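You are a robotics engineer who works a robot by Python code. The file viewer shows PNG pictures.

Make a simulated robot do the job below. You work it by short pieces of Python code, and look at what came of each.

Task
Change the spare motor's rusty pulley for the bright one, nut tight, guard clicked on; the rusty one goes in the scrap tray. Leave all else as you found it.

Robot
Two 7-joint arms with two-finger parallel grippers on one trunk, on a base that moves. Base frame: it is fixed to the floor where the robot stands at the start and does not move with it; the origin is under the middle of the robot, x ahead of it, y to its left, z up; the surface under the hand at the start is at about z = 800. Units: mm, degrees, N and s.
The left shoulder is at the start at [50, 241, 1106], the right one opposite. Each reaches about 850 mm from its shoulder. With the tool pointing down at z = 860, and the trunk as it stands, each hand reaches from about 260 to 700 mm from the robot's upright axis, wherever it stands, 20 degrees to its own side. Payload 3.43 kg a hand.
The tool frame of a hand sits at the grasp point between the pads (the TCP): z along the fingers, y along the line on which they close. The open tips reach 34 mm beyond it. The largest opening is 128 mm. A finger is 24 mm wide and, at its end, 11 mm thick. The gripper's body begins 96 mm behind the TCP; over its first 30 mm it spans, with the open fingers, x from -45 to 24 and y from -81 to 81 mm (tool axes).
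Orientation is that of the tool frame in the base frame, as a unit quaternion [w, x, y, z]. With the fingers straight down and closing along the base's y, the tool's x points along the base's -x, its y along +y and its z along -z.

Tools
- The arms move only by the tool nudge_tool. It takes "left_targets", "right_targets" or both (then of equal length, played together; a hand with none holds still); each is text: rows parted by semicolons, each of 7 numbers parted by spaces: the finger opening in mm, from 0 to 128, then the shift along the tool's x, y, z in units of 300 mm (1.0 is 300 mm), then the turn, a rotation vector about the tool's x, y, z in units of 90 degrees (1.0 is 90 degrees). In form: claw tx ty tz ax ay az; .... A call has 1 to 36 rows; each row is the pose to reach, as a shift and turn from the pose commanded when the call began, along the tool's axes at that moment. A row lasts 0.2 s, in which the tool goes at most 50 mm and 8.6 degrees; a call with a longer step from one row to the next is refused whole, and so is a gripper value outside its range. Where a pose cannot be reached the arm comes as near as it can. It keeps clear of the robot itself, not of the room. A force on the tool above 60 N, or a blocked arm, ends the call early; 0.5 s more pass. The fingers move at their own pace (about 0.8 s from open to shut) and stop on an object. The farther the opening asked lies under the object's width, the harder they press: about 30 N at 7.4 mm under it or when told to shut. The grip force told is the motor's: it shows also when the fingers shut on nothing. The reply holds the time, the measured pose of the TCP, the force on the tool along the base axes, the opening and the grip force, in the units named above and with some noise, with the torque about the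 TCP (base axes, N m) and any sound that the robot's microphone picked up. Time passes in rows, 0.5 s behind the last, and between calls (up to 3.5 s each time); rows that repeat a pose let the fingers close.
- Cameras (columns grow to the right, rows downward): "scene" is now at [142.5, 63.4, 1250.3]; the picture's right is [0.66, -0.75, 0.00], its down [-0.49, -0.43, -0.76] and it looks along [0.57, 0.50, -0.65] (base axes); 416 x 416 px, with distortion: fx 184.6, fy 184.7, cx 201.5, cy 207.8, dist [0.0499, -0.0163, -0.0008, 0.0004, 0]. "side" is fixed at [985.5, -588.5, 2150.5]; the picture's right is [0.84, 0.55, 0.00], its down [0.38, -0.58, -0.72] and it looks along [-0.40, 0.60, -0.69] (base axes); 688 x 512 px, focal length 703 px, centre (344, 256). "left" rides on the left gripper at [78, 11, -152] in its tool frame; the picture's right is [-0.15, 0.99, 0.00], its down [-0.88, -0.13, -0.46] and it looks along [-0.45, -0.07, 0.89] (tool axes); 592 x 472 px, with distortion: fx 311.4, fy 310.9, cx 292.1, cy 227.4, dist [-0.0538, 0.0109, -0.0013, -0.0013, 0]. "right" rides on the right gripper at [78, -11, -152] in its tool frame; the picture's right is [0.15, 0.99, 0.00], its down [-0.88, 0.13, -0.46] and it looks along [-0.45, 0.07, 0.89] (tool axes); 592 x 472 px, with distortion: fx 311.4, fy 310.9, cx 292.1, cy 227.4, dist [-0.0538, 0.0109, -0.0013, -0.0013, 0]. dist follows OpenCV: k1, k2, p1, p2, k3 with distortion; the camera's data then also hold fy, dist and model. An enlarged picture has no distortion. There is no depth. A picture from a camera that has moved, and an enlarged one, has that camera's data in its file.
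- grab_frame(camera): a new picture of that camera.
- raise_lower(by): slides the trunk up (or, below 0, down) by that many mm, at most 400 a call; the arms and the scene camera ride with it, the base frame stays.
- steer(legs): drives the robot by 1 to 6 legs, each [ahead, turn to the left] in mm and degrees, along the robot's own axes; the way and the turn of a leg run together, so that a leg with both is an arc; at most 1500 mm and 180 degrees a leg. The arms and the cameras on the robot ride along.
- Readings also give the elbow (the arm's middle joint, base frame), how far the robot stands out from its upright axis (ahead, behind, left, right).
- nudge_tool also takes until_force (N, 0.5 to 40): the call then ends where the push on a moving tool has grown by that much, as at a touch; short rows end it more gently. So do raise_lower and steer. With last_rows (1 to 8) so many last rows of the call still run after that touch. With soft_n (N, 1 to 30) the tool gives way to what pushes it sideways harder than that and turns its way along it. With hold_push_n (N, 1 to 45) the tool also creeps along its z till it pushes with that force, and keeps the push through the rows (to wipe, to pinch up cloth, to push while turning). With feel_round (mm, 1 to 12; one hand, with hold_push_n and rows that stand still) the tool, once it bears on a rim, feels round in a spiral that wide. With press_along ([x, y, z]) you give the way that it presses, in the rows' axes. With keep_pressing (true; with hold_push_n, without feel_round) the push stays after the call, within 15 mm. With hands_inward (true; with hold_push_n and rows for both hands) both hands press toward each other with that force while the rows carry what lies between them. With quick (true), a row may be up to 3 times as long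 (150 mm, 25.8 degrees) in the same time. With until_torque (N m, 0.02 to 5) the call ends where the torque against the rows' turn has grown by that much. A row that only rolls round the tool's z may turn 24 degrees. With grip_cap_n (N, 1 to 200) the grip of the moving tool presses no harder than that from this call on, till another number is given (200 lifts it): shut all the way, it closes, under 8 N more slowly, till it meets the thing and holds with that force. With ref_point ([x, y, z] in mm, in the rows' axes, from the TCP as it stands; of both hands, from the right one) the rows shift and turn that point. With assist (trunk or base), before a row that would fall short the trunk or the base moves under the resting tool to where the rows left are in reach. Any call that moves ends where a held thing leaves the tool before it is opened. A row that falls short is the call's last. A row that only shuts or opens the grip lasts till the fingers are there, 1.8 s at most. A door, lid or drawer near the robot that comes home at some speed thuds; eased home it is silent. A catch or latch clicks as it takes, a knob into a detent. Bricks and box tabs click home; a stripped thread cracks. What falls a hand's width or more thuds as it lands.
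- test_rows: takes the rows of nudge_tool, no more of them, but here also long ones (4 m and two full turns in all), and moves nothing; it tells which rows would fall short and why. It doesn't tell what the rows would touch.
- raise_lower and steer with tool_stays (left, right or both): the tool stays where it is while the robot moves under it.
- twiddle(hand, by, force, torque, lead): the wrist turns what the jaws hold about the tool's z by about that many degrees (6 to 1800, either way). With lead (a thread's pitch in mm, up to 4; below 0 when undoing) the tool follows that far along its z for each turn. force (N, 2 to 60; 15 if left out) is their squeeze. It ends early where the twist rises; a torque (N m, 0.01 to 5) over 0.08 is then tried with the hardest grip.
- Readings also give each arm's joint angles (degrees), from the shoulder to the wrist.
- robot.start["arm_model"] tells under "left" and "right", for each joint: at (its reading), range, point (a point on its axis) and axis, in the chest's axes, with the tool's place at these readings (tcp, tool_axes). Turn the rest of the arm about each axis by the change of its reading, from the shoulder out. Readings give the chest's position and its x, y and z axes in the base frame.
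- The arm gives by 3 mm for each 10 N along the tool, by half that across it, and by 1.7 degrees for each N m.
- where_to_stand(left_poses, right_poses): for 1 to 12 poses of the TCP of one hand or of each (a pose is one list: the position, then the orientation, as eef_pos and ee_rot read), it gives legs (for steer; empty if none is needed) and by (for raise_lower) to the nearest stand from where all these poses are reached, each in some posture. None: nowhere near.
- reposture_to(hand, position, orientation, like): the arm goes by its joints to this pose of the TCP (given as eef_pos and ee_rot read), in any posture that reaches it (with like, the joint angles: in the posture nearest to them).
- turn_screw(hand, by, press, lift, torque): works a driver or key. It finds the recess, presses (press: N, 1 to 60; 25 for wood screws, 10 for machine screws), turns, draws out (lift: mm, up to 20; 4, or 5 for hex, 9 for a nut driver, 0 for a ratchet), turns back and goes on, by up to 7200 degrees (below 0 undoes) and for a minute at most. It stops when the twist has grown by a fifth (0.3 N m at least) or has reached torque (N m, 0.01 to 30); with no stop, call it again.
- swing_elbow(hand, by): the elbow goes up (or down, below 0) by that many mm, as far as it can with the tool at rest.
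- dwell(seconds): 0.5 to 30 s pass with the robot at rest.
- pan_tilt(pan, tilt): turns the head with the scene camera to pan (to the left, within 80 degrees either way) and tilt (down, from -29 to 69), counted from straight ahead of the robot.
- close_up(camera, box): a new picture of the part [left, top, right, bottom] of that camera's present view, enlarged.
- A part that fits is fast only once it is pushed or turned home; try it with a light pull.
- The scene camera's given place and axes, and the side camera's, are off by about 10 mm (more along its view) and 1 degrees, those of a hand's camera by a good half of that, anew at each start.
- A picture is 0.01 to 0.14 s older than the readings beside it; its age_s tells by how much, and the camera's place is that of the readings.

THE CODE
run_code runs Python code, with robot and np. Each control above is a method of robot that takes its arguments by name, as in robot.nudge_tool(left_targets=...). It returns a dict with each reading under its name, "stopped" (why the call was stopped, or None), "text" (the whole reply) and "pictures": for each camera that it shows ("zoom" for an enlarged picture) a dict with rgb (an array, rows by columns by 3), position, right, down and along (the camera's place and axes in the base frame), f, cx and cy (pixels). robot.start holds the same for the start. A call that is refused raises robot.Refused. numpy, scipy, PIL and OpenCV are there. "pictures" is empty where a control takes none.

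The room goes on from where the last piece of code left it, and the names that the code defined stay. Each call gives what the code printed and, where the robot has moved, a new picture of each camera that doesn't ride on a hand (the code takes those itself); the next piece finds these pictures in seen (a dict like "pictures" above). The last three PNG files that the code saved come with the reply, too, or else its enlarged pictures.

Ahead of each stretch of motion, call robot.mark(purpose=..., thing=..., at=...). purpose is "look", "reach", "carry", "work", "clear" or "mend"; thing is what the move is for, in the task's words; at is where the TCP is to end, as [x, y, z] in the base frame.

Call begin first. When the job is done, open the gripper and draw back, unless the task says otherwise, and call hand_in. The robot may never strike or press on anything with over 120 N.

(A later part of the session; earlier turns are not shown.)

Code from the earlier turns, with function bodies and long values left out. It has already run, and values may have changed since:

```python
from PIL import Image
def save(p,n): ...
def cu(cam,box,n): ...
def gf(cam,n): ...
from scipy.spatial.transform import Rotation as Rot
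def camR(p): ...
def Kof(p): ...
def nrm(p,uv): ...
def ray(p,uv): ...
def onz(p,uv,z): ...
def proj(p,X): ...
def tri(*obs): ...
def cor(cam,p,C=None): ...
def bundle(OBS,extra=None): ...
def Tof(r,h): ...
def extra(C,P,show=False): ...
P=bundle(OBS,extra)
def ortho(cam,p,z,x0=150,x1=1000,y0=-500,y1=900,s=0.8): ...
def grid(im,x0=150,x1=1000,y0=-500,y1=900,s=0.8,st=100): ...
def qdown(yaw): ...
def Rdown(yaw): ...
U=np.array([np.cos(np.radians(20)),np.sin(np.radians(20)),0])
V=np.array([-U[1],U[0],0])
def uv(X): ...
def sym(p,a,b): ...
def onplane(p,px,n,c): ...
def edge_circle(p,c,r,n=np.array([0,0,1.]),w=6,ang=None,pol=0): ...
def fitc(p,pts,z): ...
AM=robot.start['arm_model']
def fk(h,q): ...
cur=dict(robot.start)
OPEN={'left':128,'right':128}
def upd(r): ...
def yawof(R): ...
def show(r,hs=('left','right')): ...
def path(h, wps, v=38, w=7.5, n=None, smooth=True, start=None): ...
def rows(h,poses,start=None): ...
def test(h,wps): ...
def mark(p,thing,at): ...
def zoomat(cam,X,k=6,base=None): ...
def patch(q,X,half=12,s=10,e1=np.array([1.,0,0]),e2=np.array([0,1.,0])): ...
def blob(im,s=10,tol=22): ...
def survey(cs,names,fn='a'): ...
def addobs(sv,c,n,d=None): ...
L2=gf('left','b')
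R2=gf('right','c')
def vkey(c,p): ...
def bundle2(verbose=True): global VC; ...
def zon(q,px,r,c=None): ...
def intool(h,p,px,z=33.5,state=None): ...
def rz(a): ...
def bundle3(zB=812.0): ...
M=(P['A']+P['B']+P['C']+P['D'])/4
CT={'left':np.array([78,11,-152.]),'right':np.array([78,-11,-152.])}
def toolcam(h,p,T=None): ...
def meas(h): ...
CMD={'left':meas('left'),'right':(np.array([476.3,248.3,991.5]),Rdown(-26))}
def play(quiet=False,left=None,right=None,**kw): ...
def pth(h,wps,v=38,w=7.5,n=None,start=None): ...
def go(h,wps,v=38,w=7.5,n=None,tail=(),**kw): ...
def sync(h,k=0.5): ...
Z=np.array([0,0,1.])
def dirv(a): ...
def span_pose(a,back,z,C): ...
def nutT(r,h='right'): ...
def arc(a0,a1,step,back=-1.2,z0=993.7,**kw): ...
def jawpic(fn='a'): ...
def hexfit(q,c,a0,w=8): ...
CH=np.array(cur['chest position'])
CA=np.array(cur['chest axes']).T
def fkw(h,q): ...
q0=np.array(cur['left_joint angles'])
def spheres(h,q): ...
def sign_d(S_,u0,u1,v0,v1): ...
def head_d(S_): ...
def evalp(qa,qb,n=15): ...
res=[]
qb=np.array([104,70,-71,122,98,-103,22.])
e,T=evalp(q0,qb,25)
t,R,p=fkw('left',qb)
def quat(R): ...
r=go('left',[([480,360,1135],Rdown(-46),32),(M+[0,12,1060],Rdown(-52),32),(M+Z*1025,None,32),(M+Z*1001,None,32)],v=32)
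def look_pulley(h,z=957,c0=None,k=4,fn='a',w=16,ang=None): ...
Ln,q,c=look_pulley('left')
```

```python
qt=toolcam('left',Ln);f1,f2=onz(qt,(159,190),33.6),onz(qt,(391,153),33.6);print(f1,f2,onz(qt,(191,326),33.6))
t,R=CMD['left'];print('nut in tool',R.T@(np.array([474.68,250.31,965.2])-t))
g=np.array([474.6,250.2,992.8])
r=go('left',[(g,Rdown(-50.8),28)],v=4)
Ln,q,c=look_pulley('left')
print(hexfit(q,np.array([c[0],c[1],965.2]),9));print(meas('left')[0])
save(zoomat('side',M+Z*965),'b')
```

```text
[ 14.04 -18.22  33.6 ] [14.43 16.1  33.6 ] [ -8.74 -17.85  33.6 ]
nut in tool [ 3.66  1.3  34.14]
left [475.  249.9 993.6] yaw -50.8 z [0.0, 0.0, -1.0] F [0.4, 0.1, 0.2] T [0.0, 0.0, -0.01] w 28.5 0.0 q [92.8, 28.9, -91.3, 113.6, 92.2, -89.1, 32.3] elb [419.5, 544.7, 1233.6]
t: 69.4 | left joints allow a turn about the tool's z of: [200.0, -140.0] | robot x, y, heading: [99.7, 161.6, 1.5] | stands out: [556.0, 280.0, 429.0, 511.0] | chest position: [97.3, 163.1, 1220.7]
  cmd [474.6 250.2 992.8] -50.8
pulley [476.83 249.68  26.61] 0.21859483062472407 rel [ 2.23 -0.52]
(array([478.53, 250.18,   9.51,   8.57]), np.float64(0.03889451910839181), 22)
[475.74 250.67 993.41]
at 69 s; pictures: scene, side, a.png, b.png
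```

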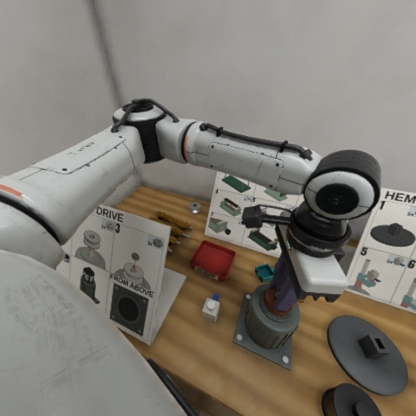

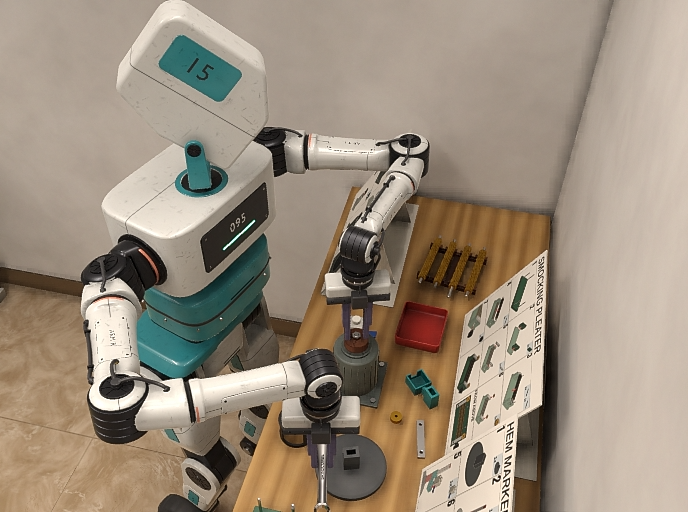

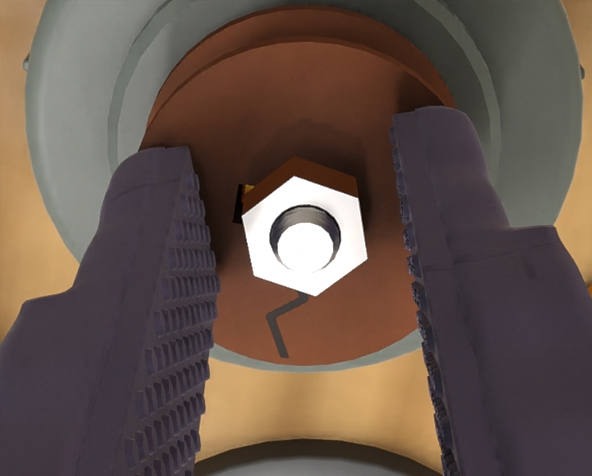

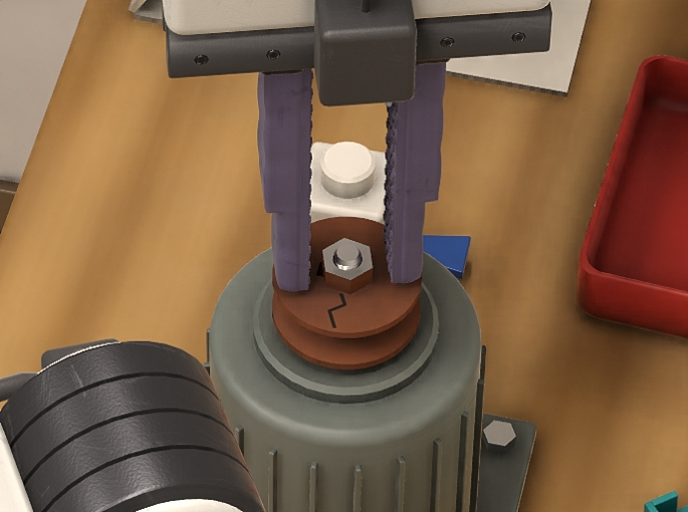

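```python
CT['left']=np.array([75.3,12.0,-152.3])
def nut_now(h,p,z=965.2,a0=9,px=None):
    q=toolcam(h,p,CMD[h]);c=onz(q,px,z) if px else np.array([*CMD[h][0][:2],z])
    for i in range(3):
        x,e,n=hexfit(q,c,a0);c=np.array([x[0],x[1],z]);a0=x[2]
    t,R=CMD[h];print('nut',x,e,n,'in tool',R.T@(c-t));return x
x=nut_now('left',Ln,px=(305,236))
qt=toolcam('left',Ln);print(onz(qt,(189,147),33.6),onz(qt,(393,115),33.6))
q=toolcam('left',Ln,CMD['left']);print(fitc(q,edge_circle(q,np.array([x[0],x[1],957]),27,w=8,ang=np.r_[85:170:4,280:345:4]),957))
```

```text
nut [476.3  247.78   9.47   8.58] 0.01968082637539048 42 in tool [-2.95 -0.21 27.6 ]
[ 11.35 -15.16  33.6 ] [11.61 15.05 33.6 ]
(array([476.23, 247.87,  26.91]), np.float64(0.039234466550649216))
at 69 s; pictures: none, as the robot has not moved
```

```python
ML=np.array([476.3,247.7,0])
r=go('left',[(ML+Z*992.3,Rdown(-50.6),28)],v=4,quiet=True)
D_a=zoomat('side',M+Z*965)
mark('work','nut',ML+Z*1003)
r=upd(robot.twiddle(hand='left',by=-720,force=15,torque=0.3,lead=-1.5));show(r,['left'])
CMD['left']=meas('left');OPEN['left']=r['left_gripper_width']
Ln=zoomat('left',M+Z*965,k=4);save(Ln,'a');D_b=zoomat('side',M+Z*965);save(D_b,'b');save(zoomat('scene',M+Z*965),'c')
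```

```text
left [476.4 247.3 997.4] yaw -50.2 z [0.002, 0.004, -1.0] F [-0.6, 0.1, 0.1] T [-0.01, -0.03, 0.0] w 26.5 0.0 q [78.1, 26.5, -74.4, 112.7, 83.9, -103.5, 32.2] elb [417.9, 532.1, 1165.1]
t: 100.6 | robot x, y, heading: [99.7, 161.6, 1.5] | stands out: [556.0, 280.0, 425.0, 511.0] | chest position: [97.3, 163.1, 1220.3] | fingers rolled: -720.0 | strokes: 6
at 101 s; pictures: scene, side, a.png, b.png, c.png
```

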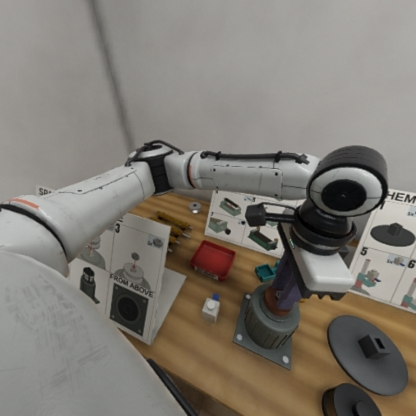

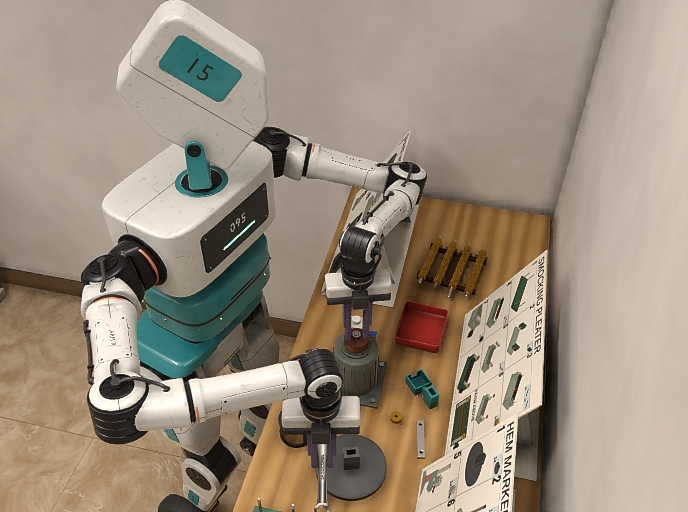

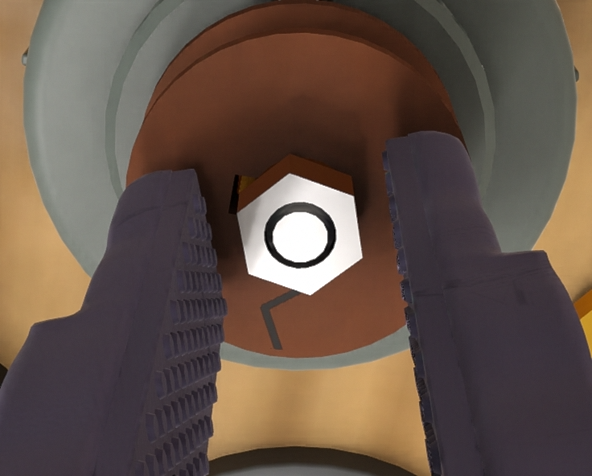

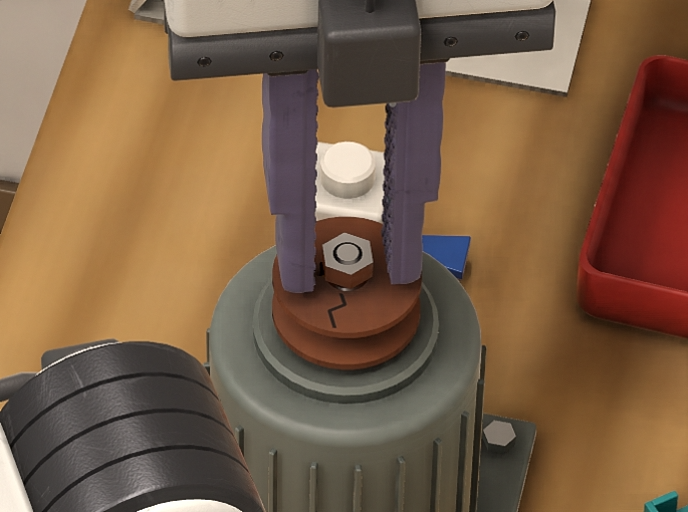

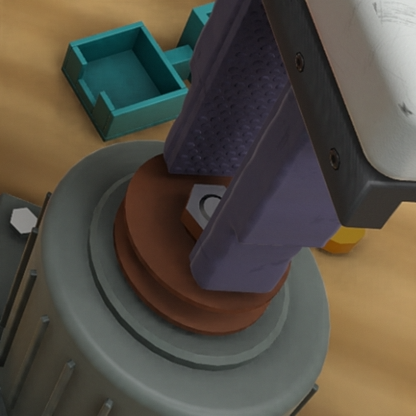

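```python
print(CMD['left'][0],'sign clearance',sign_d(spheres('left',cur['left_joint angles']),385,532,314,734))
x=nut_now('left',Ln,z=968.2,px=(300,234))
mark('work','nut',ML+Z*1003)
r=upd(robot.swing_elbow(hand='left',by=130));show(r,['left'])
r=upd(robot.twiddle(hand='left',by=-960,force=15,torque=0.3,lead=-1.5));show(r,['left'])
CMD['left']=meas('left');OPEN['left']=r['left_gripper_width'];print(CMD['left'][0])
Ln=zoomat('left',M+Z*968,k=4);save(Ln,'a');D_b=zoomat('side',M+Z*965);save(D_b,'b')
```

```text
[476.06 248.67 997.76] sign clearance 42.25966593103095
nut [475.48 248.8    9.67   8.61] 0.018397694431530276 42 in tool [ 0.41 -0.41 29.56]
left [475.9 247.  997.7] yaw -50.2 z [-0.0, 0.004, -1.0] F [-0.4, -1.2, -0.3] T [-0.02, -0.03, 0.01] w 26.5 0.1 q [105.4, 26.8, -104.1, 112.7, 100.2, -78.5, 31.4] elb [411.1, 539.4, 1291.8]
t: 101.9 | robot x, y, heading: [99.7, 161.6, 1.5] | stands out: [556.0, 280.0, 425.0, 510.0] | chest position: [97.2, 163.0, 1219.9]
left [ 478.3  247.3 1005.6] yaw 88.6 z [0.0, 0.006, -1.0] F [0.8, 0.1, 0.3] T [-0.02, 0.0, -0.01] w 16.8 14.0 q [97.7, 27.9, -94.5, 112.4, 96.0, -86.9, 171.1] elb [419.3, 539.6, 1256.8]
t: 115.3 | robot x, y, heading: [99.7, 161.6, 1.5] | stands out: [556.0, 280.0, 426.0, 511.0] | chest position: [97.3, 163.1, 1220.0] | fingers rolled: -330.0 | strokes: 3 | stopped: it has come off its thread and is still held
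[ 478.57  246.63 1004.82]
at 115 s; pictures: scene, side, a.png, b.png
```

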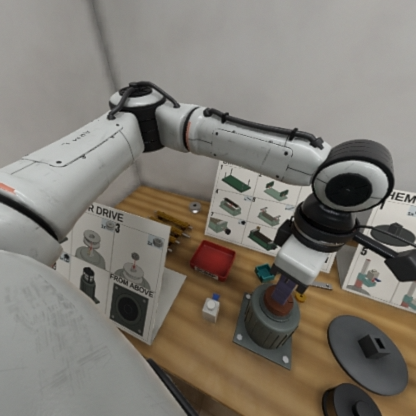

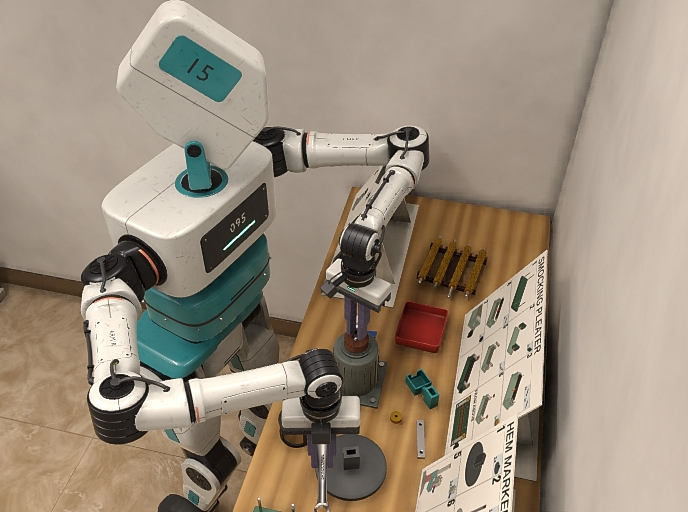

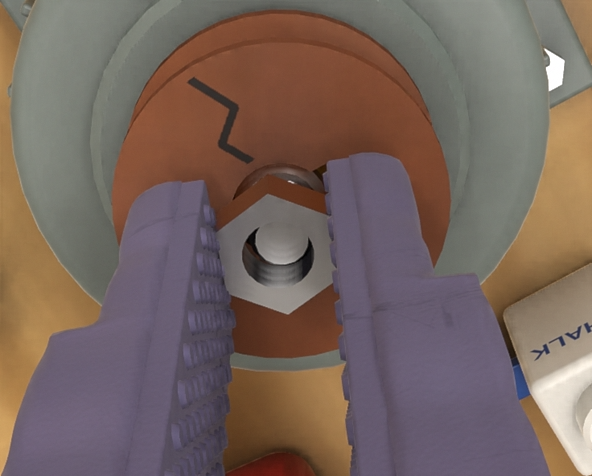

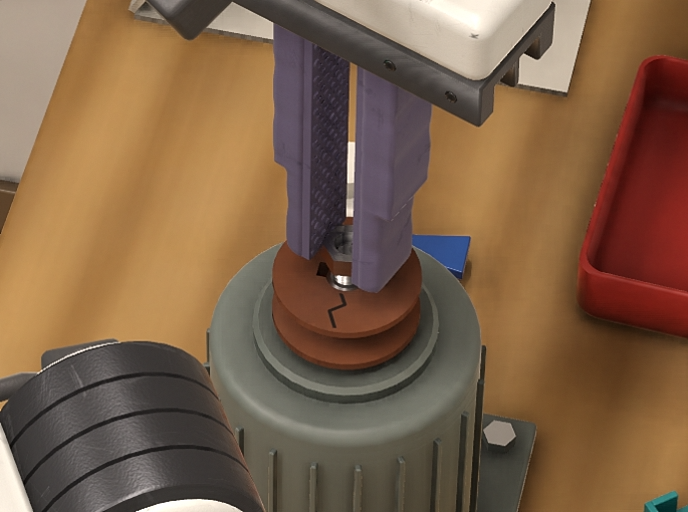

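```python
def ik(h,q,t,R,it=12):
    q=np.array(q,float);lim=np.array(AM[h]['range'])
    for i in range(it):
        t0,R0_,_=fkw(h,q);e=np.r_[t-t0,300*Rot.from_matrix(R@R0_.T).as_rotvec()]
        if np.linalg.norm(e)<.3: break
        Jm=np.zeros((6,7))
        for k in range(7):
            q2=q.copy();q2[k]+=.1;t1,R1_,_=fkw(h,q2);Jm[:,k]=np.r_[t1-t0,300*Rot.from_matrix(R1_@R0_.T).as_rotvec()]/.1
        q=np.clip(q+Jm.T@np.linalg.solve(Jm@Jm.T+.01*np.eye(6),e),lim[:,0],lim[:,1])
    return q,np.linalg.norm(e)
def sim(h,q,ps,label=''):
    a=b=wl=hd=1e9;em=0
    for p,R,o in ps:
        q,e=ik(h,q,p,R);em=max(em,e);S_=spheres(h,q);a=min(a,sign_d(S_,385,532,314,734));b=min(b,sign_d(S_,763,912,-91,331));wl=min(wl,(958-S_[:,:3]@U-S_[:,3]).min());hd=min(hd,head_d(S_))
    print(label,'q',q.round(0),'elbow',fkw(h,q)[2][3].round(0),'sign %.0f pleater %.0f wall %.0f body %.0f err %.1f'%(a,b,wl,hd,em));return q
# check the model against two past moves
qa=[100.6,69.6,-66.9,121.8,97.7,-104.5,22.1]
sim('left',qa,path('left',[([480,360,1135],Rdown(-46),32),(M+[0,12,1060],Rdown(-52),32),(M+Z*999,None,32)],start=fkw('left',qa)[:2]),'past L (1234)')
qa=[105.5,0.6,-95.5,90.1,-74.6,84.8,-110.4]
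sim('right',qa,path('right',[([475,247,1100],None,0),([445,80,1075],None,0),([443,60,912],None,0)],start=fkw('right',qa)[:2]),'past R (1224)')
q=cor('right',R2);tc=np.array([onz(q,u,826) for u in [(385,147),(448,143),(446,195),(384,199)]]);TR=tc.mean(0);print('tray',TR,uv(TR),[uv(x) for x in tc])
qup=ik('left',np.array(cur['left_joint angles'])+[28,-6,-31,0,14,26,-6],*CMD['left'])[0];print(fkw('left',qup)[2][3])
def Rt(yaw,tilt): return Rdown(yaw)@Rot.from_euler('y',-tilt,degrees=True).as_matrix()
PB=P['P']*[1,1,0]
for qs in (cur['left_joint angles'],qup):
    NP=585*U+178*V
    ps=pth('left',[(ML+Z*1030,None,0),(NP+Z*1000,Rdown(-40),0),(NP+Z*838,Rdown(-60),0)]);q1=sim('left',qs,ps,'nut')
    ps=pth('left',[(NP+Z*1010,None,0),(ML+Z*1030,Rdown(-50),0),(ML+Z*972,None,0)],start=ps[-1][:2]);q1=sim('left',q1,ps,'rusty')
    ps=pth('left',[(ML+Z*1030,None,0),(TR*[1,1,0]+Z*1000,None,0),(TR*[1,1,0]+Z*840,None,0)],start=ps[-1][:2]);q1=sim('left',q1,ps,'tray')
    R=Rt(5,15);g=PB+Z*806-34*R[:,2]
    ps=pth('left',[(TR*[1,1,0]+Z*920,None,0),(700*U+440*V+Z*950,R,0),(g-80*R[:,2],R,0),(g,R,0)],start=ps[-1][:2]);q1=sim('left',q1,ps,'bright');print(R[:,2])
```

```text
past L (1234) q [ 87.  28. -84. 113.  89. -95.  31.] elbow [ 419.  542. 1208.] sign 83 pleater 253 wall 291 body 130 err 0.0
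past R (1224) q [  93.   35. -108.  123.  -97.   75. -110.] elbow [ 424. -229. 1228.] sign 188 pleater 305 wall 370 body 60 err 0.1
tray [528.56 463.87 826.  ] [655.33 255.11 826.  ] [array([594.06, 194.32, 826.  ]), array([606.18, 318.51, 826.  ]), array([717.08, 319.72, 826.  ]), array([704.01, 187.91, 826.  ])]
[ 392.11  500.2  1375.08]
nut q [  77.   46. -102.  111.   73.  -74.    6.] elbow [ 356.  622. 1164.] sign 16 pleater 139 wall 279 body 106 err 0.2
rusty q [ 91.  28. -94. 113.  90. -87.  33.] elbow [ 419.  542. 1226.] sign 30 pleater 144 wall 279 body 129 err 0.0
tray q [  77.   56. -100.  101.   79.  -71.   -4.] elbow [ 319.  655. 1175.] sign 37 pleater 71 wall 211 body 129 err 0.2
bright q [ 74.  49. -93.  42.  96. -57.  -6.] elbow [ 341.  634. 1158.] sign 19 pleater 19 wall 48 body 201 err 0.1
[ 0.26  0.02 -0.97]
nut q [  96.   40. -126.  111.   82.  -58.   10.] elbow [ 382.  599. 1233.] sign 26 pleater 139 wall 279 body 106 err 0.2
rusty q [ 111.   24. -115.  113.  102.  -68.   31.] elbow [ 412.  521. 1315.] sign 30 pleater 144 wall 279 body 129 err 0.0
tray q [  97.   50. -127.  101.   88.  -58.   -2.] elbow [ 343.  640. 1234.] sign 60 pleater 71 wall 211 body 129 err 0.2
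bright q [  84.   47. -121.   42.  117.  -50.   -8.] elbow [ 354.  628. 1188.] sign 19 pleater 19 wall 48 body 201 err 0.2
[ 0.26  0.02 -0.97]
at 115 s; pictures: none, as the robot has not moved
```

```python
def spheres(h,q):
    t,R,p=fkw(h,q);S_=[]
    for s in np.linspace(0.3,1,5): S_.append((*(p[1]+s*(p[3]-p[1])),50 if s<1 else 68))
    for s in np.linspace(0.2,1,6): S_.append((*(p[3]+s*(p[5]-p[3])),45))
    for x,y,z,rr in [(0,0,-170,45),(0,42,-122,38),(0,-42,-122,38),(0,0,-125,42),(-35,0,-115,24),(90,0,-165,32),(0,32,20,18),(0,-32,20,18),(0,38,-40,22),(0,-38,-40,22)]: S_.append((*(t+R@[x,y,z]),rr))
    return np.array(S_)
NP=432*U+20*V;TR[2]=0
for dq in (0,1,1.3):
    qs=ik('left',np.array(cur['left_joint angles'])+dq*np.array([28,-6,-31,0,14,26,-6]),*CMD['left'])[0];print('elbow',fkw('left',qs)[2][3],qs.round())
    ps=pth('left',[(ML+Z*1025,None,0),(NP+Z*1000,Rdown(50),0),(NP+Z*838,Rdown(15),0)]);q1=sim('left',qs,ps,'nut')
    ps=pth('left',[(NP+Z*1010,None,0),(ML+Z*1030,None,0),(ML+Z*972,None,0)],start=ps[-1][:2]);q1=sim('left',q1,ps,'rusty')
    ps=pth('left',[(ML+Z*1030,None,0),(TR+Z*980,None,0),(TR+Z*840,None,0)],start=ps[-1][:2]);q1=sim('left',q1,ps,'tray')
    R=Rt(5,16);g=PB+Z*806-34*R[:,2]
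    ps=pth('left',[(TR+Z*900,None,0),(690*U+420*V+Z*930,Rt(5,5),0),(g-80*R[:,2],R,0),(g,R,0)],start=ps[-1][:2]);q1=sim('left',q1,ps,'bright')
    S_=spheres('left',q1);print([int(sign_d(x[None],385,532,314,734)) for x in S_[:11]])
```

```text
elbow [ 417.84  539.48 1256.66] [ 98.  28. -95. 112.  96. -87. 171.]
nut q [  81.   10. -110.  110.   74.  -73.  118.] elbow [ 443.  449. 1167.] sign 51 pleater 257 wall 312 body 18 err 0.2
rusty q [ 93.  28. -96. 113.  91. -85.  98.] elbow [ 419.  542. 1235.] sign 64 pleater 255 wall 311 body 18 err 0.0
tray q [  79.   55. -103.  101.   79.  -70.   62.] elbow [ 321.  655. 1181.] sign 29 pleater 89 wall 244 body 97 err 0.1
bright q [ 75.  51. -96.  44.  98. -55.  -5.] elbow [ 338.  638. 1163.] sign 8 pleater 33 wall 46 body 171 err 0.3
[179, 138, 99, 68, 32, 55, 78, 113, 153, 196, 240]
elbow [ 392.11  500.2  1375.08] [ 123.   19. -123.  112.  115.  -62.  164.]
nut q [ 101.   -1. -129.  110.   88.  -50.  122.] elbow [ 446.  391. 1269.] sign 162 pleater 257 wall 337 body 18 err 0.2
rusty q [ 114.   22. -119.  113.  105.  -65.   95.] elbow [ 409.  514. 1331.] sign 167 pleater 255 wall 330 body 18 err 0.0
tray q [ 100.   49. -131.  101.   91.  -56.   63.] elbow [ 348.  635. 1245.] sign 29 pleater 89 wall 244 body 97 err 0.1
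bright q [  86.   48. -123.   44.  119.  -47.   -8.] elbow [ 352.  631. 1193.] sign 8 pleater 33 wall 46 body 171 err 0.1
[182, 144, 111, 88, 62, 79, 94, 122, 158, 198, 240]
elbow [ 381.02  480.12 1401.5 ] [ 129.   15. -129.  112.  121.  -56.  160.]
nut q [ 106.   -6. -133.  110.   92.  -43.  122.] elbow [ 440.  368. 1293.] sign 183 pleater 257 wall 349 body 18 err 0.2
rusty q [ 118.   20. -124.  113.  109.  -60.   93.] elbow [ 404.  501. 1352.] sign 167 pleater 255 wall 339 body 18 err 0.0
tray q [ 104.   46. -138.  101.   94.  -52.   63.] elbow [ 355.  626. 1261.] sign 29 pleater 89 wall 244 body 97 err 0.1
bright q [  87.   47. -128.   44.  123.  -46.   -9.] elbow [ 355.  629. 1198.] sign 8 pleater 33 wall 46 body 171 err 0.1
[183, 145, 114, 92, 67, 84, 98, 124, 159, 198, 240]
at 115 s; pictures: none, as the robot has not moved
```

```python
OPEN['left']=0
t,R=CMD['left']
mark('carry','nut',NP+Z*838)
r=go('left',[(t+Z*22,Rdown(80),0)],v=12,quiet=True)
r=upd(robot.swing_elbow(hand='left',by=115));show(r,['left']);sync('left',.6)
r=go('left',[(NP*.8+ML*.2+Z*1015,Rdown(60),0),(NP+Z*960,Rdown(47),0),(NP+Z*846,Rdown(45),0)],v=34)
r=go('left',[(NP+Z*830,None,0)],v=2.5,until_force=2.5)
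gf('left','a')
Sx=zoomat('scene',M+Z*957);Dx=zoomat('side',M+Z*957);save(Sx,'b');save(zoomat('left',NP+Z*806,k=4),'c')
```

```text
left [ 475.9  246.4 1027.1] yaw 80.3 z [-0.006, 0.0, -1.0] F [-0.3, -0.6, 0.7] T [0.02, -0.02, -0.02] w 16.3 29.6 q [125.9, 20.8, -121.6, 112.0, 117.9, -64.3, 153.7] elb [383.2, 505.8, 1385.7]
t: 117.6 | robot x, y, heading: [99.7, 161.6, 1.5] | stands out: [556.0, 280.0, 401.0, 511.0] | chest position: [97.1, 162.7, 1219.8]
  sync [-2.41 -0.44 -0.19] [-0.03  0.33  0.32]
left [398.5 168.4 845.2] yaw 44.9 z [-0.005, 0.002, -1.0] F [0.0, -0.1, -0.1] T [-0.01, -0.01, 0.04] w 16.3 29.6 q [105.8, -3.7, -131.2, 111.4, 91.8, -45.4, 151.5] elb [441.7, 376.4, 1292.1]
t: 119.8 | left joints allow a turn about the tool's z of: [320.0, -20.0] | robot x, y, heading: [99.7, 161.6, 1.5] | stands out: [556.0, 280.0, 299.0, 511.0] | chest position: [97.9, 161.8, 1221.4]
  cmd [399.11 166.55 846.  ] 45.0
left [398.3 167.8 837.5] yaw 44.9 z [-0.005, 0.002, -1.0] F [-0.3, 0.6, 1.2] T [0.0, 0.01, -0.01] w 16.3 30.7 q [104.6, -4.1, -131.8, 110.4, 90.8, -45.1, 151.7] elb [442.2, 373.4, 1284.4]
t: 121.5 | left joints allow a turn about the tool's z of: [320.0, -20.0] | robot x, y, heading: [99.7, 161.6, 1.5] | stands out: [556.0, 280.0, 298.0, 511.0] | chest position: [97.8, 161.8, 1221.3] | stopped in row 6 (left hand): the force on the tool changed by as much as was asked; the commanded pose now lies on the row's line, as far along as the tool got
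  cmd [399.11 166.55 837.09] 45.0
at 121 s; pictures: scene, side, a.png, b.png, c.png
```

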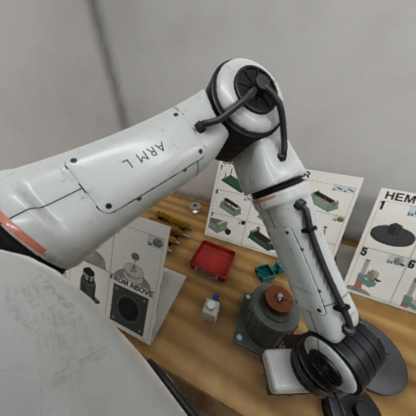

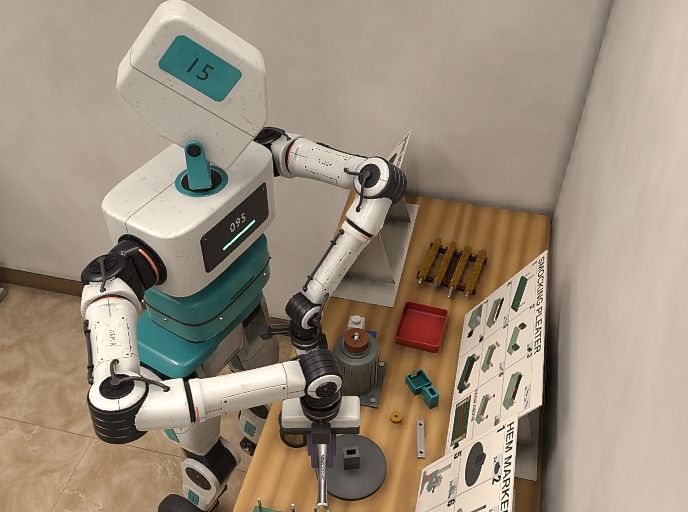

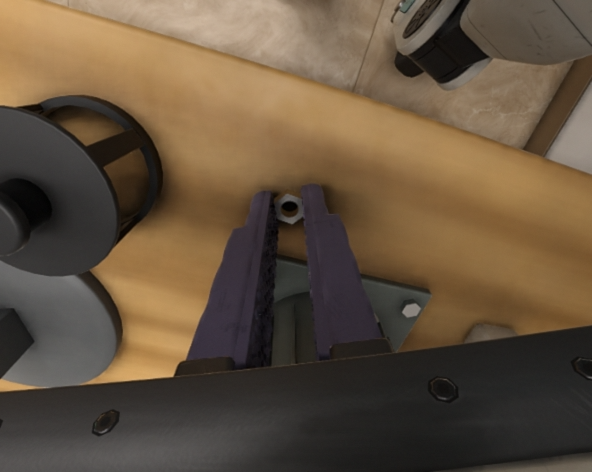

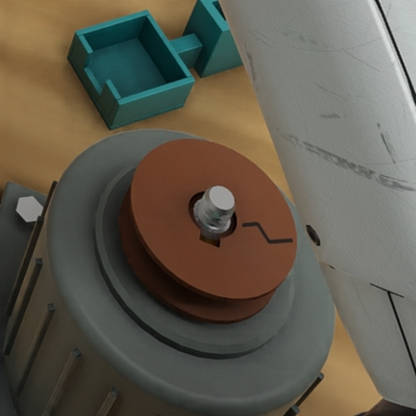

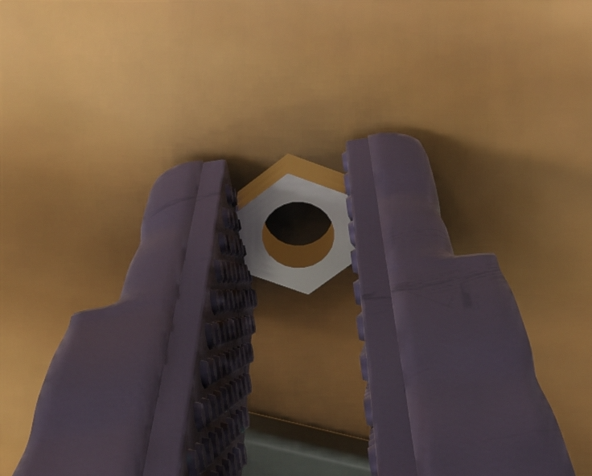

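```python
t,R=CMD['left'];NT=(t.copy(),R.copy())
mark('reach','rusty pulley',ML+Z*971)
OPEN['left']=28
ps=[(t,R,28)]+pth('left',[(t+Z*30,None,30),(t+Z*160,None,55),(ML*.7+NP*.3+Z*1022,None,70),(ML+Z*1003,None,70),(ML+Z*972,None,70)],v=36)
r=play(left=ps);sync('left',.5)
Lq,q,c=look_pulley('left',k=3);save(zoomat('side',M+Z*950),'b');save(zoomat('scene',M+Z*950),'c')
```

```text
left [476.1 249.6 971.6] yaw 44.8 z [0.003, -0.003, -1.0] F [0.0, -0.4, 1.3] T [0.03, 0.0, -0.02] w 69.3 0.1 q [116.6, 21.3, -121.6, 113.3, 106.5, -61.9, 124.1] elb [407.4, 505.9, 1344.3]
t: 124.5 | left joints allow a turn about the tool's z of: [300.0, -70.0] | robot x, y, heading: [99.7, 161.6, 1.5] | stands out: [556.0, 280.0, 404.0, 511.0] | chest position: [97.8, 161.8, 1221.6]
  cmd [476.3 247.7 972. ] 45.0
  sync [-0.45  1.4  -0.34] [-0.25 -0.18 -0.2 ]
pulley [476.65 246.79  27.09] 0.039102285221087385 rel [ 0.57 -1.61]
at 124 s; pictures: scene, side, a.png, b.png, c.png
```

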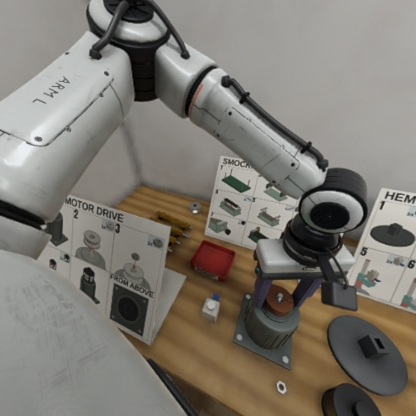

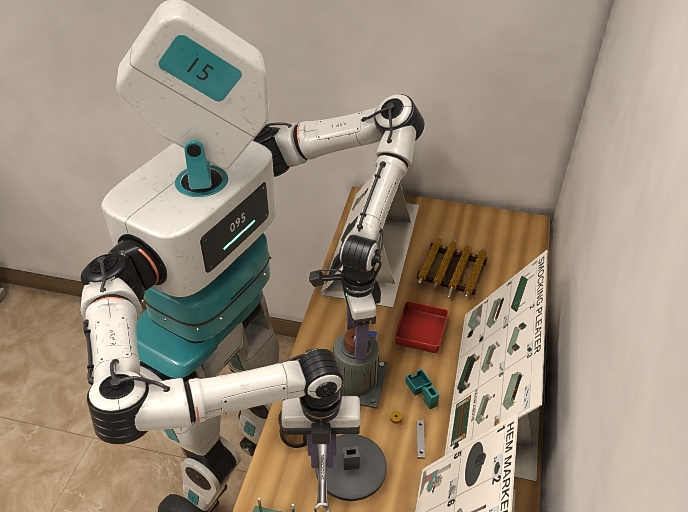

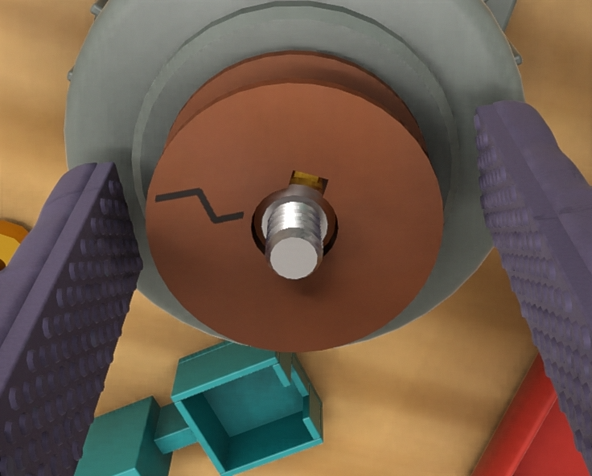

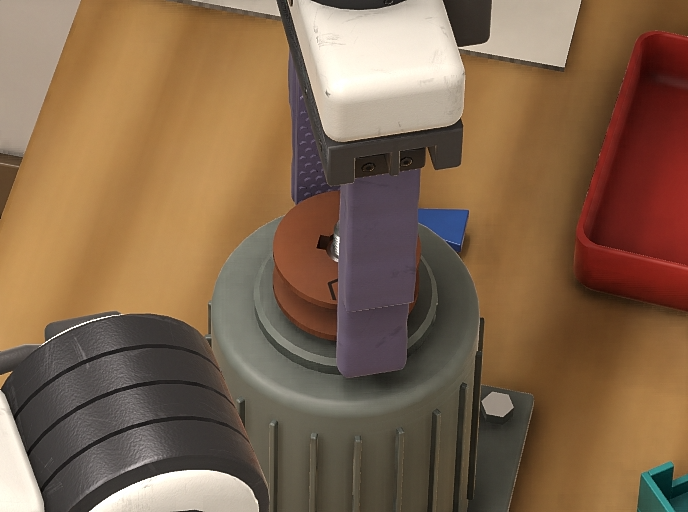

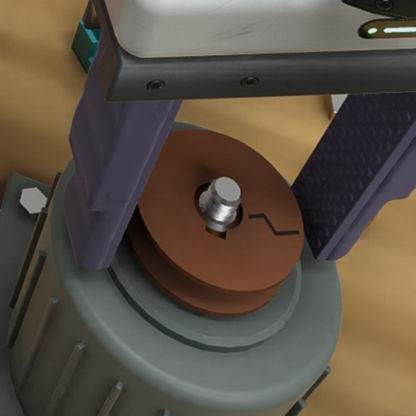

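```python
cc=np.array([c[0],c[1],0]);print('lower flange',zon(q,(290,50),27,cc),'boss',zon(q,(290,17),33.5,cc),zon(q,(290,4),33.5,cc))
Image.fromarray(patch(q,cc+Z*957.5,half=15,s=20)).save('a.png')
g=cc+Z*970.8;R=Rdown(45)
r=play(left=[(g,R,66),(g,R,60),(g,R,0),(g,R,0)])
SeatD=zoomat('side',M+Z*950);SeatS=zoomat('scene',M+Z*950)
mark('work','rusty pulley',g+Z*45)
r=go('left',[(g+Z*42,None,0)],v=5,until_force=25)
save(zoomat('side',M+Z*960),'b');save(zoomat('scene',M+Z*960),'c')
```

```text
lower flange [455.31 230.25 935.76] boss [450.02 226.47 936.99] [450.1  226.36 926.13]
left [476.4 246.9 971.3] yaw 44.8 z [-0.004, 0.005, -1.0] F [-1.0, 0.4, 0.9] T [-0.03, -0.02, -0.01] w 53.6 29.5 q [116.2, 20.6, -121.4, 112.4, 106.9, -62.4, 123.9] elb [408.0, 508.2, 1342.1]
t: 125.9 | left joints allow a turn about the tool's z of: [300.0, -70.0] | robot x, y, heading: [99.7, 161.6, 1.5] | stands out: [556.0, 280.0, 400.0, 511.0] | chest position: [97.8, 161.8, 1221.6]
  cmd [476.65 246.79 970.8 ] 45.0
left [ 477.3  247.2 1013.5] yaw 44.8 z [-0.005, 0.007, -1.0] F [-0.4, 0.3, -3.1] T [-0.01, 0.03, 0.03] w 53.6 30.0 q [120.5, 22.1, -118.2, 112.3, 112.3, -66.8, 121.6] elb [396.8, 511.6, 1359.6]
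t: 128.4 | left joints allow a turn about the tool's z of: [300.0, -70.0] | robot x, y, heading: [99.7, 161.6, 1.5] | stands out: [556.0, 280.0, 407.0, 511.0] | chest position: [98.3, 162.3, 1221.9]
  cmd [ 476.65  246.79 1012.8 ] 45.0
at 128 s; pictures: scene, side, a.png, b.png, c.png
```

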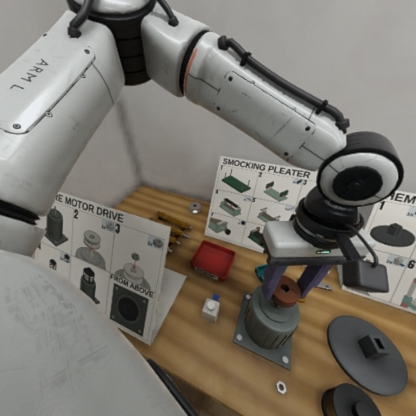

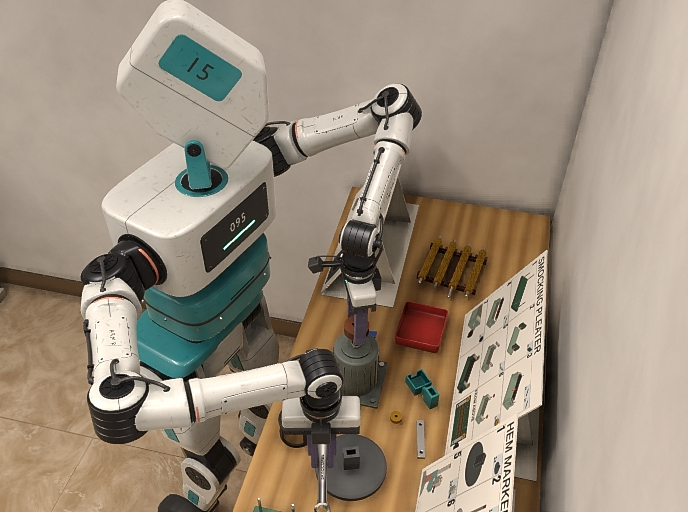

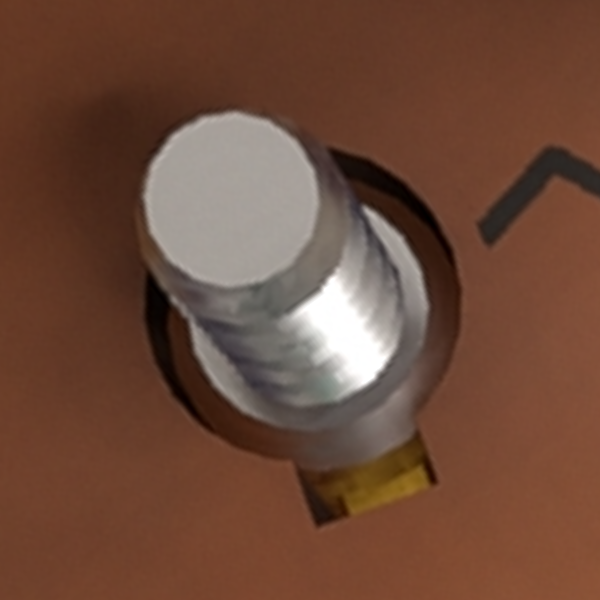

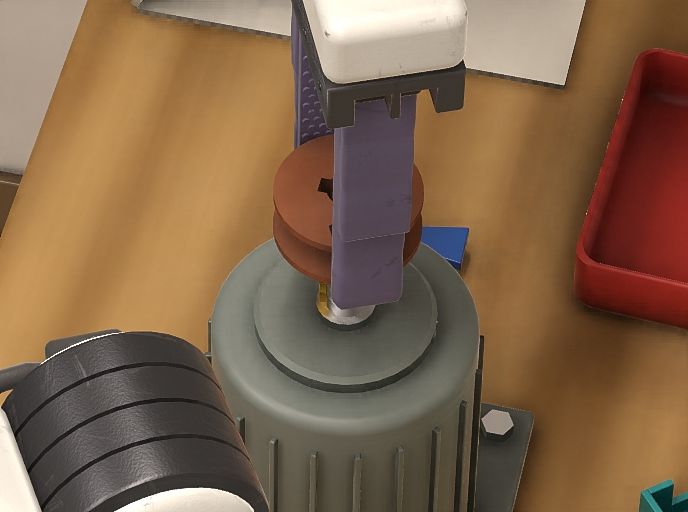

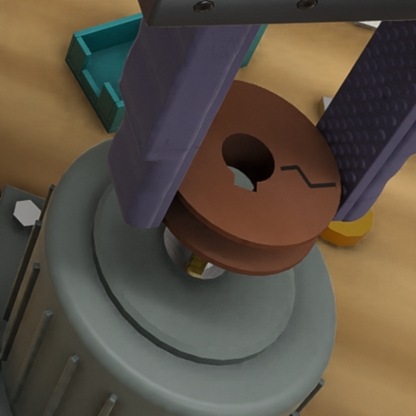

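```python
TP=657*U+255*V;t,R=CMD['left']
ps=pth('left',[(t+[4,25,8],None,0),(TP-40*V+Z*1000,None,0),(TP+Z*930,None,0),(TP+Z*848,None,0)],v=34);q1=sim('left',cur['left_joint angles'],ps,'tray')
mark('carry','rusty pulley',TP+Z*839)
r=play(left=ps)
r=go('left',[(TP+Z*832,None,0)],v=3,until_force=3)
gf('left','a');Dk=zoomat('side',M+Z*950);save(Dk,'b');Sk2=zoomat('scene',M+Z*950);save(Sk2,'c')
print([int(sign_d(x[None],385,532,314,734)) for x in spheres('left',cur['left_joint angles'])])
```

```text
tray q [ 103.   48. -135.  101.   93.  -54.   92.] elbow [ 350.  631. 1258.] sign 72 pleater 79 wall 243 body 122 err 0.0
left [529.2 465.6 849.1] yaw 44.8 z [-0.004, 0.005, -1.0] F [0.1, 0.3, -2.8] T [0.0, -0.02, 0.02] w 53.6 29.6 q [97.1, 51.5, -124.6, 101.6, 88.5, -61.0, 92.3] elb [340.0, 639.8, 1233.4]
t: 131.3 | left joints allow a turn about the tool's z of: [260.0, -80.0] | robot x, y, heading: [99.7, 161.6, 1.5] | stands out: [556.0, 280.0, 547.0, 510.0] | chest position: [97.1, 163.7, 1217.5]
  cmd [530.16 464.33 848.  ] 45.0
left [529.9 463.9 839.4] yaw 44.8 z [-0.004, 0.005, -1.0] F [-0.5, -0.4, -3.3] T [-0.02, -0.02, -0.01] w 53.6 29.9 q [95.7, 51.0, -124.6, 100.8, 87.9, -60.0, 92.5] elb [343.8, 643.4, 1227.8]
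t: 133.0 | left joints allow a turn about the tool's z of: [260.0, -80.0] | robot x, y, heading: [99.7, 161.6, 1.5] | stands out: [556.0, 280.0, 545.0, 510.0] | chest position: [97.2, 163.7, 1217.5] | stopped in row 6 (left hand): the force on the tool changed by as much as was asked; the commanded pose now lies on the row's line, as far along as the tool got
  cmd [530.16 464.33 839.6 ] 45.0
[191, 159, 134, 119, 98, 95, 77, 66, 63, 70, 94, 102, 105, 160, 124, 169, 84, 198, 235, 162, 208]
at 133 s; pictures: scene, side, a.png, b.png, c.png
```

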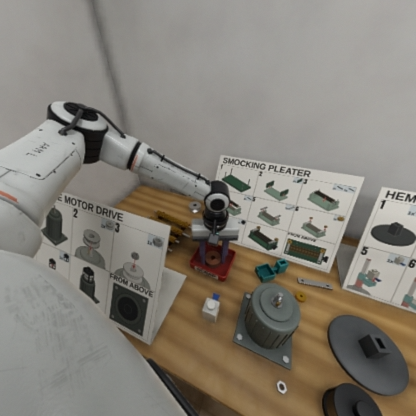

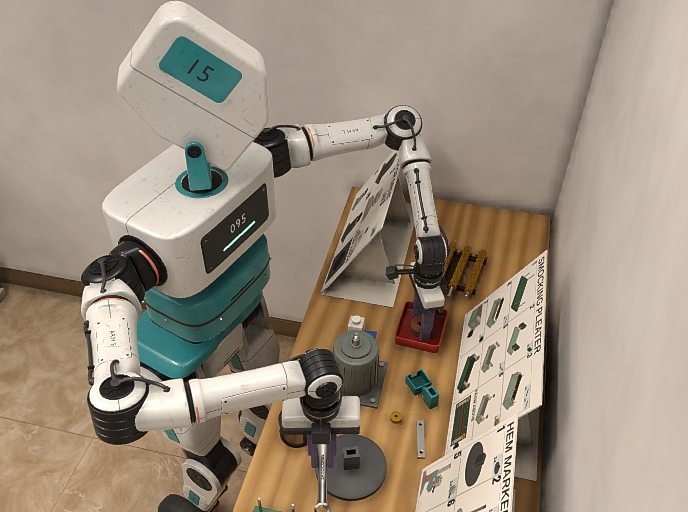

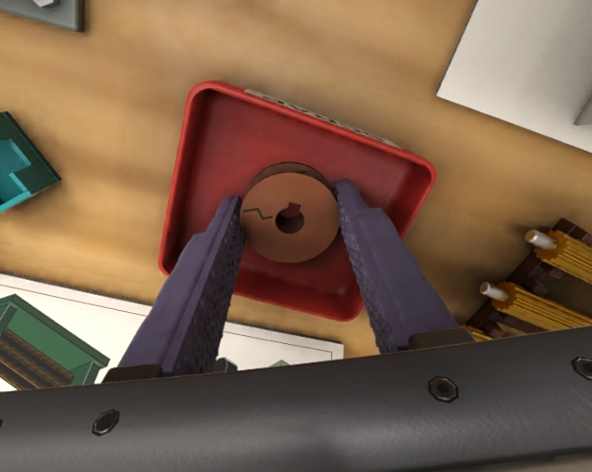

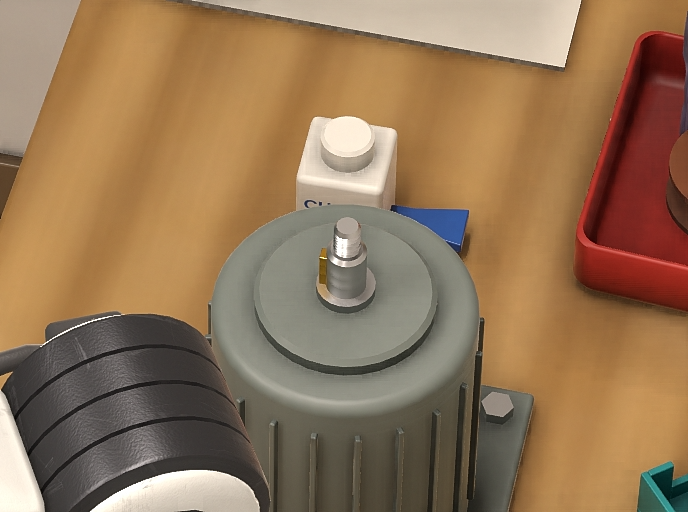

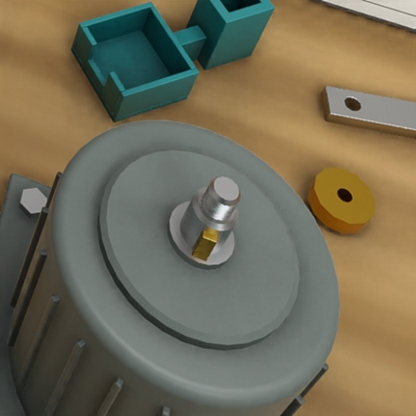

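```python
t,R=CMD['left'];RB=Rt(5,16);gB=PB+Z*820.5-20*RB[:,2];print(gB,uv(gB))
wp=[(t+Z*55,None,68),(690*U+350*V+Z*925,Rt(32,4),70),(770*U+435*V+Z*915,Rt(10,13),72),(gB-60*RB[:,2],RB,72),(gB-32*RB[:,2],RB,72)]
OPEN['left']=66
ps=[(t,R,66)]+pth('left',wp,v=32);q1=sim('left',cur['left_joint angles'],ps,'pre')
print([int(sign_d(x[None],385,532,314,734)) for x in spheres('left',q1)])
q2=sim('left',q1,[(gB,RB,0)],'grasp')
test('left',wp+[(gB,RB,0)])
q=cor('left',L2);print('rollers',[uv(onz(q,u,835)) for u in [(355,103),(400,160),(497,80),(458,8)]])
```

```text
[683.44 708.16 839.73] [884.42 431.7  839.73]
pre q [  89.   53. -118.   50.  110.  -51.   -3.] elbow [ 335.  647. 1207.] sign 27 pleater 40 wall 50 body 180 err 0.1
[187, 152, 123, 102, 75, 90, 102, 126, 159, 197, 238, 255, 292, 271, 276, 329, 192, 397, 382, 354, 336]
grasp q [  83.   48. -116.   42.  114.  -50.   -7.] elbow [ 351.  630. 1184.] sign 54 pleater 31 wall 42 body 278 err 0.1
every row is in reach
rollers [array([627.04, 402.22, 835.  ]), array([747.89, 383.75, 835.  ]), array([774.36, 564.17, 835.  ]), array([654.01, 585.17, 835.  ])]
at 133 s; pictures: scene, side
```

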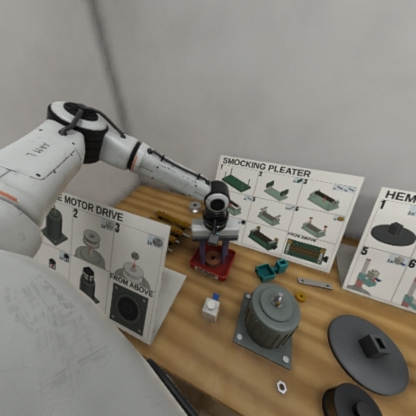

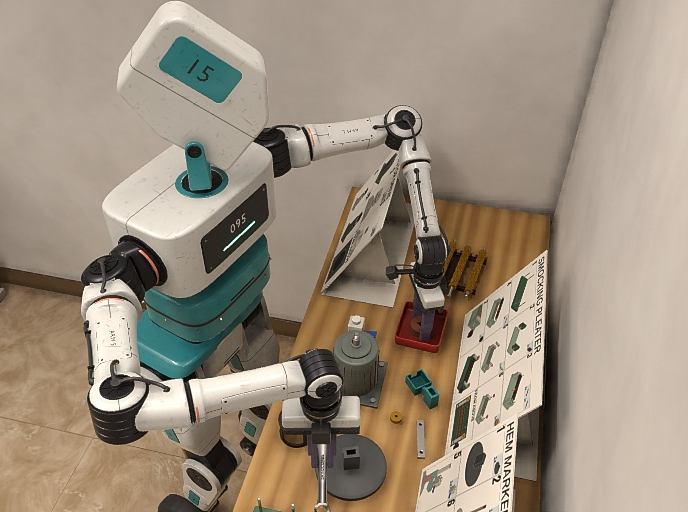

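```python
wp=[(t+Z*55,None,68),(712*U+340*V+Z*925,Rt(36,2),70),(795*U+432*V+Z*918,Rt(12,12),72),(gB-60*RB[:,2],RB,72),(gB-32*RB[:,2],RB,72)]
ps=[(t,R,66)]+pth('left',wp,v=32);q1=sim('left',cur['left_joint angles'],ps,'pre')
mark('reach','bright pulley',gB)
r=play(left=ps);sync('left',.6)
CH=np.array(cur['chest position'])
print([int(sign_d(x[None],385,532,314,734)) for x in spheres('left',cur['left_joint angles'])]);q2=sim('left',cur['left_joint angles'],[(gB,RB,0)],'grasp')
Lq,q,c=look_pulley('left',z=822,c0=PB,k=3,w=20);gf('left','b')
Image.fromarray(patch(q,np.array([c[0],c[1],822]),half=15,s=20)).save('c.png')
```

```text
pre q [  88.   53. -116.   50.  109.  -52.   -3.] elbow [ 334.  647. 1204.] sign 50 pleater 40 wall 50 body 182 err 0.1
left [674.8 706.8 870.7] yaw 4.7 z [0.273, 0.023, -0.962] F [0.5, -0.1, -0.2] T [0.0, 0.0, 0.01] w 72.0 0.1 q [88.0, 53.2, -115.4, 50.8, 107.5, -52.8, -2.4] elb [334.1, 651.8, 1203.2]
t: 136.9 | left joints allow a turn about the tool's z of: [170.0, -180.0] | robot x, y, heading: [99.7, 161.6, 1.5] | stands out: [615.0, 280.0, 592.0, 510.0] | chest position: [97.0, 163.5, 1217.2]
  cmd [674.65 707.39 870.49] 5.0
  sync [-0.53 -0.54 -0.06] [ 0.01  0.14 -0.16]
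[185, 150, 119, 98, 70, 86, 99, 125, 158, 197, 238, 255, 292, 271, 276, 329, 192, 396, 382, 353, 335]
grasp q [  82.   49. -114.   43.  111.  -51.   -7.] elbow [ 349.  633. 1180.] sign 50 pleater 31 wall 42 body 279 err 0.1
pulley [687.37 705.38  26.99] 0.04058556839780181 rel [13.04 -1.68]
at 137 s; pictures: scene, side, a.png, b.png, c.png
```

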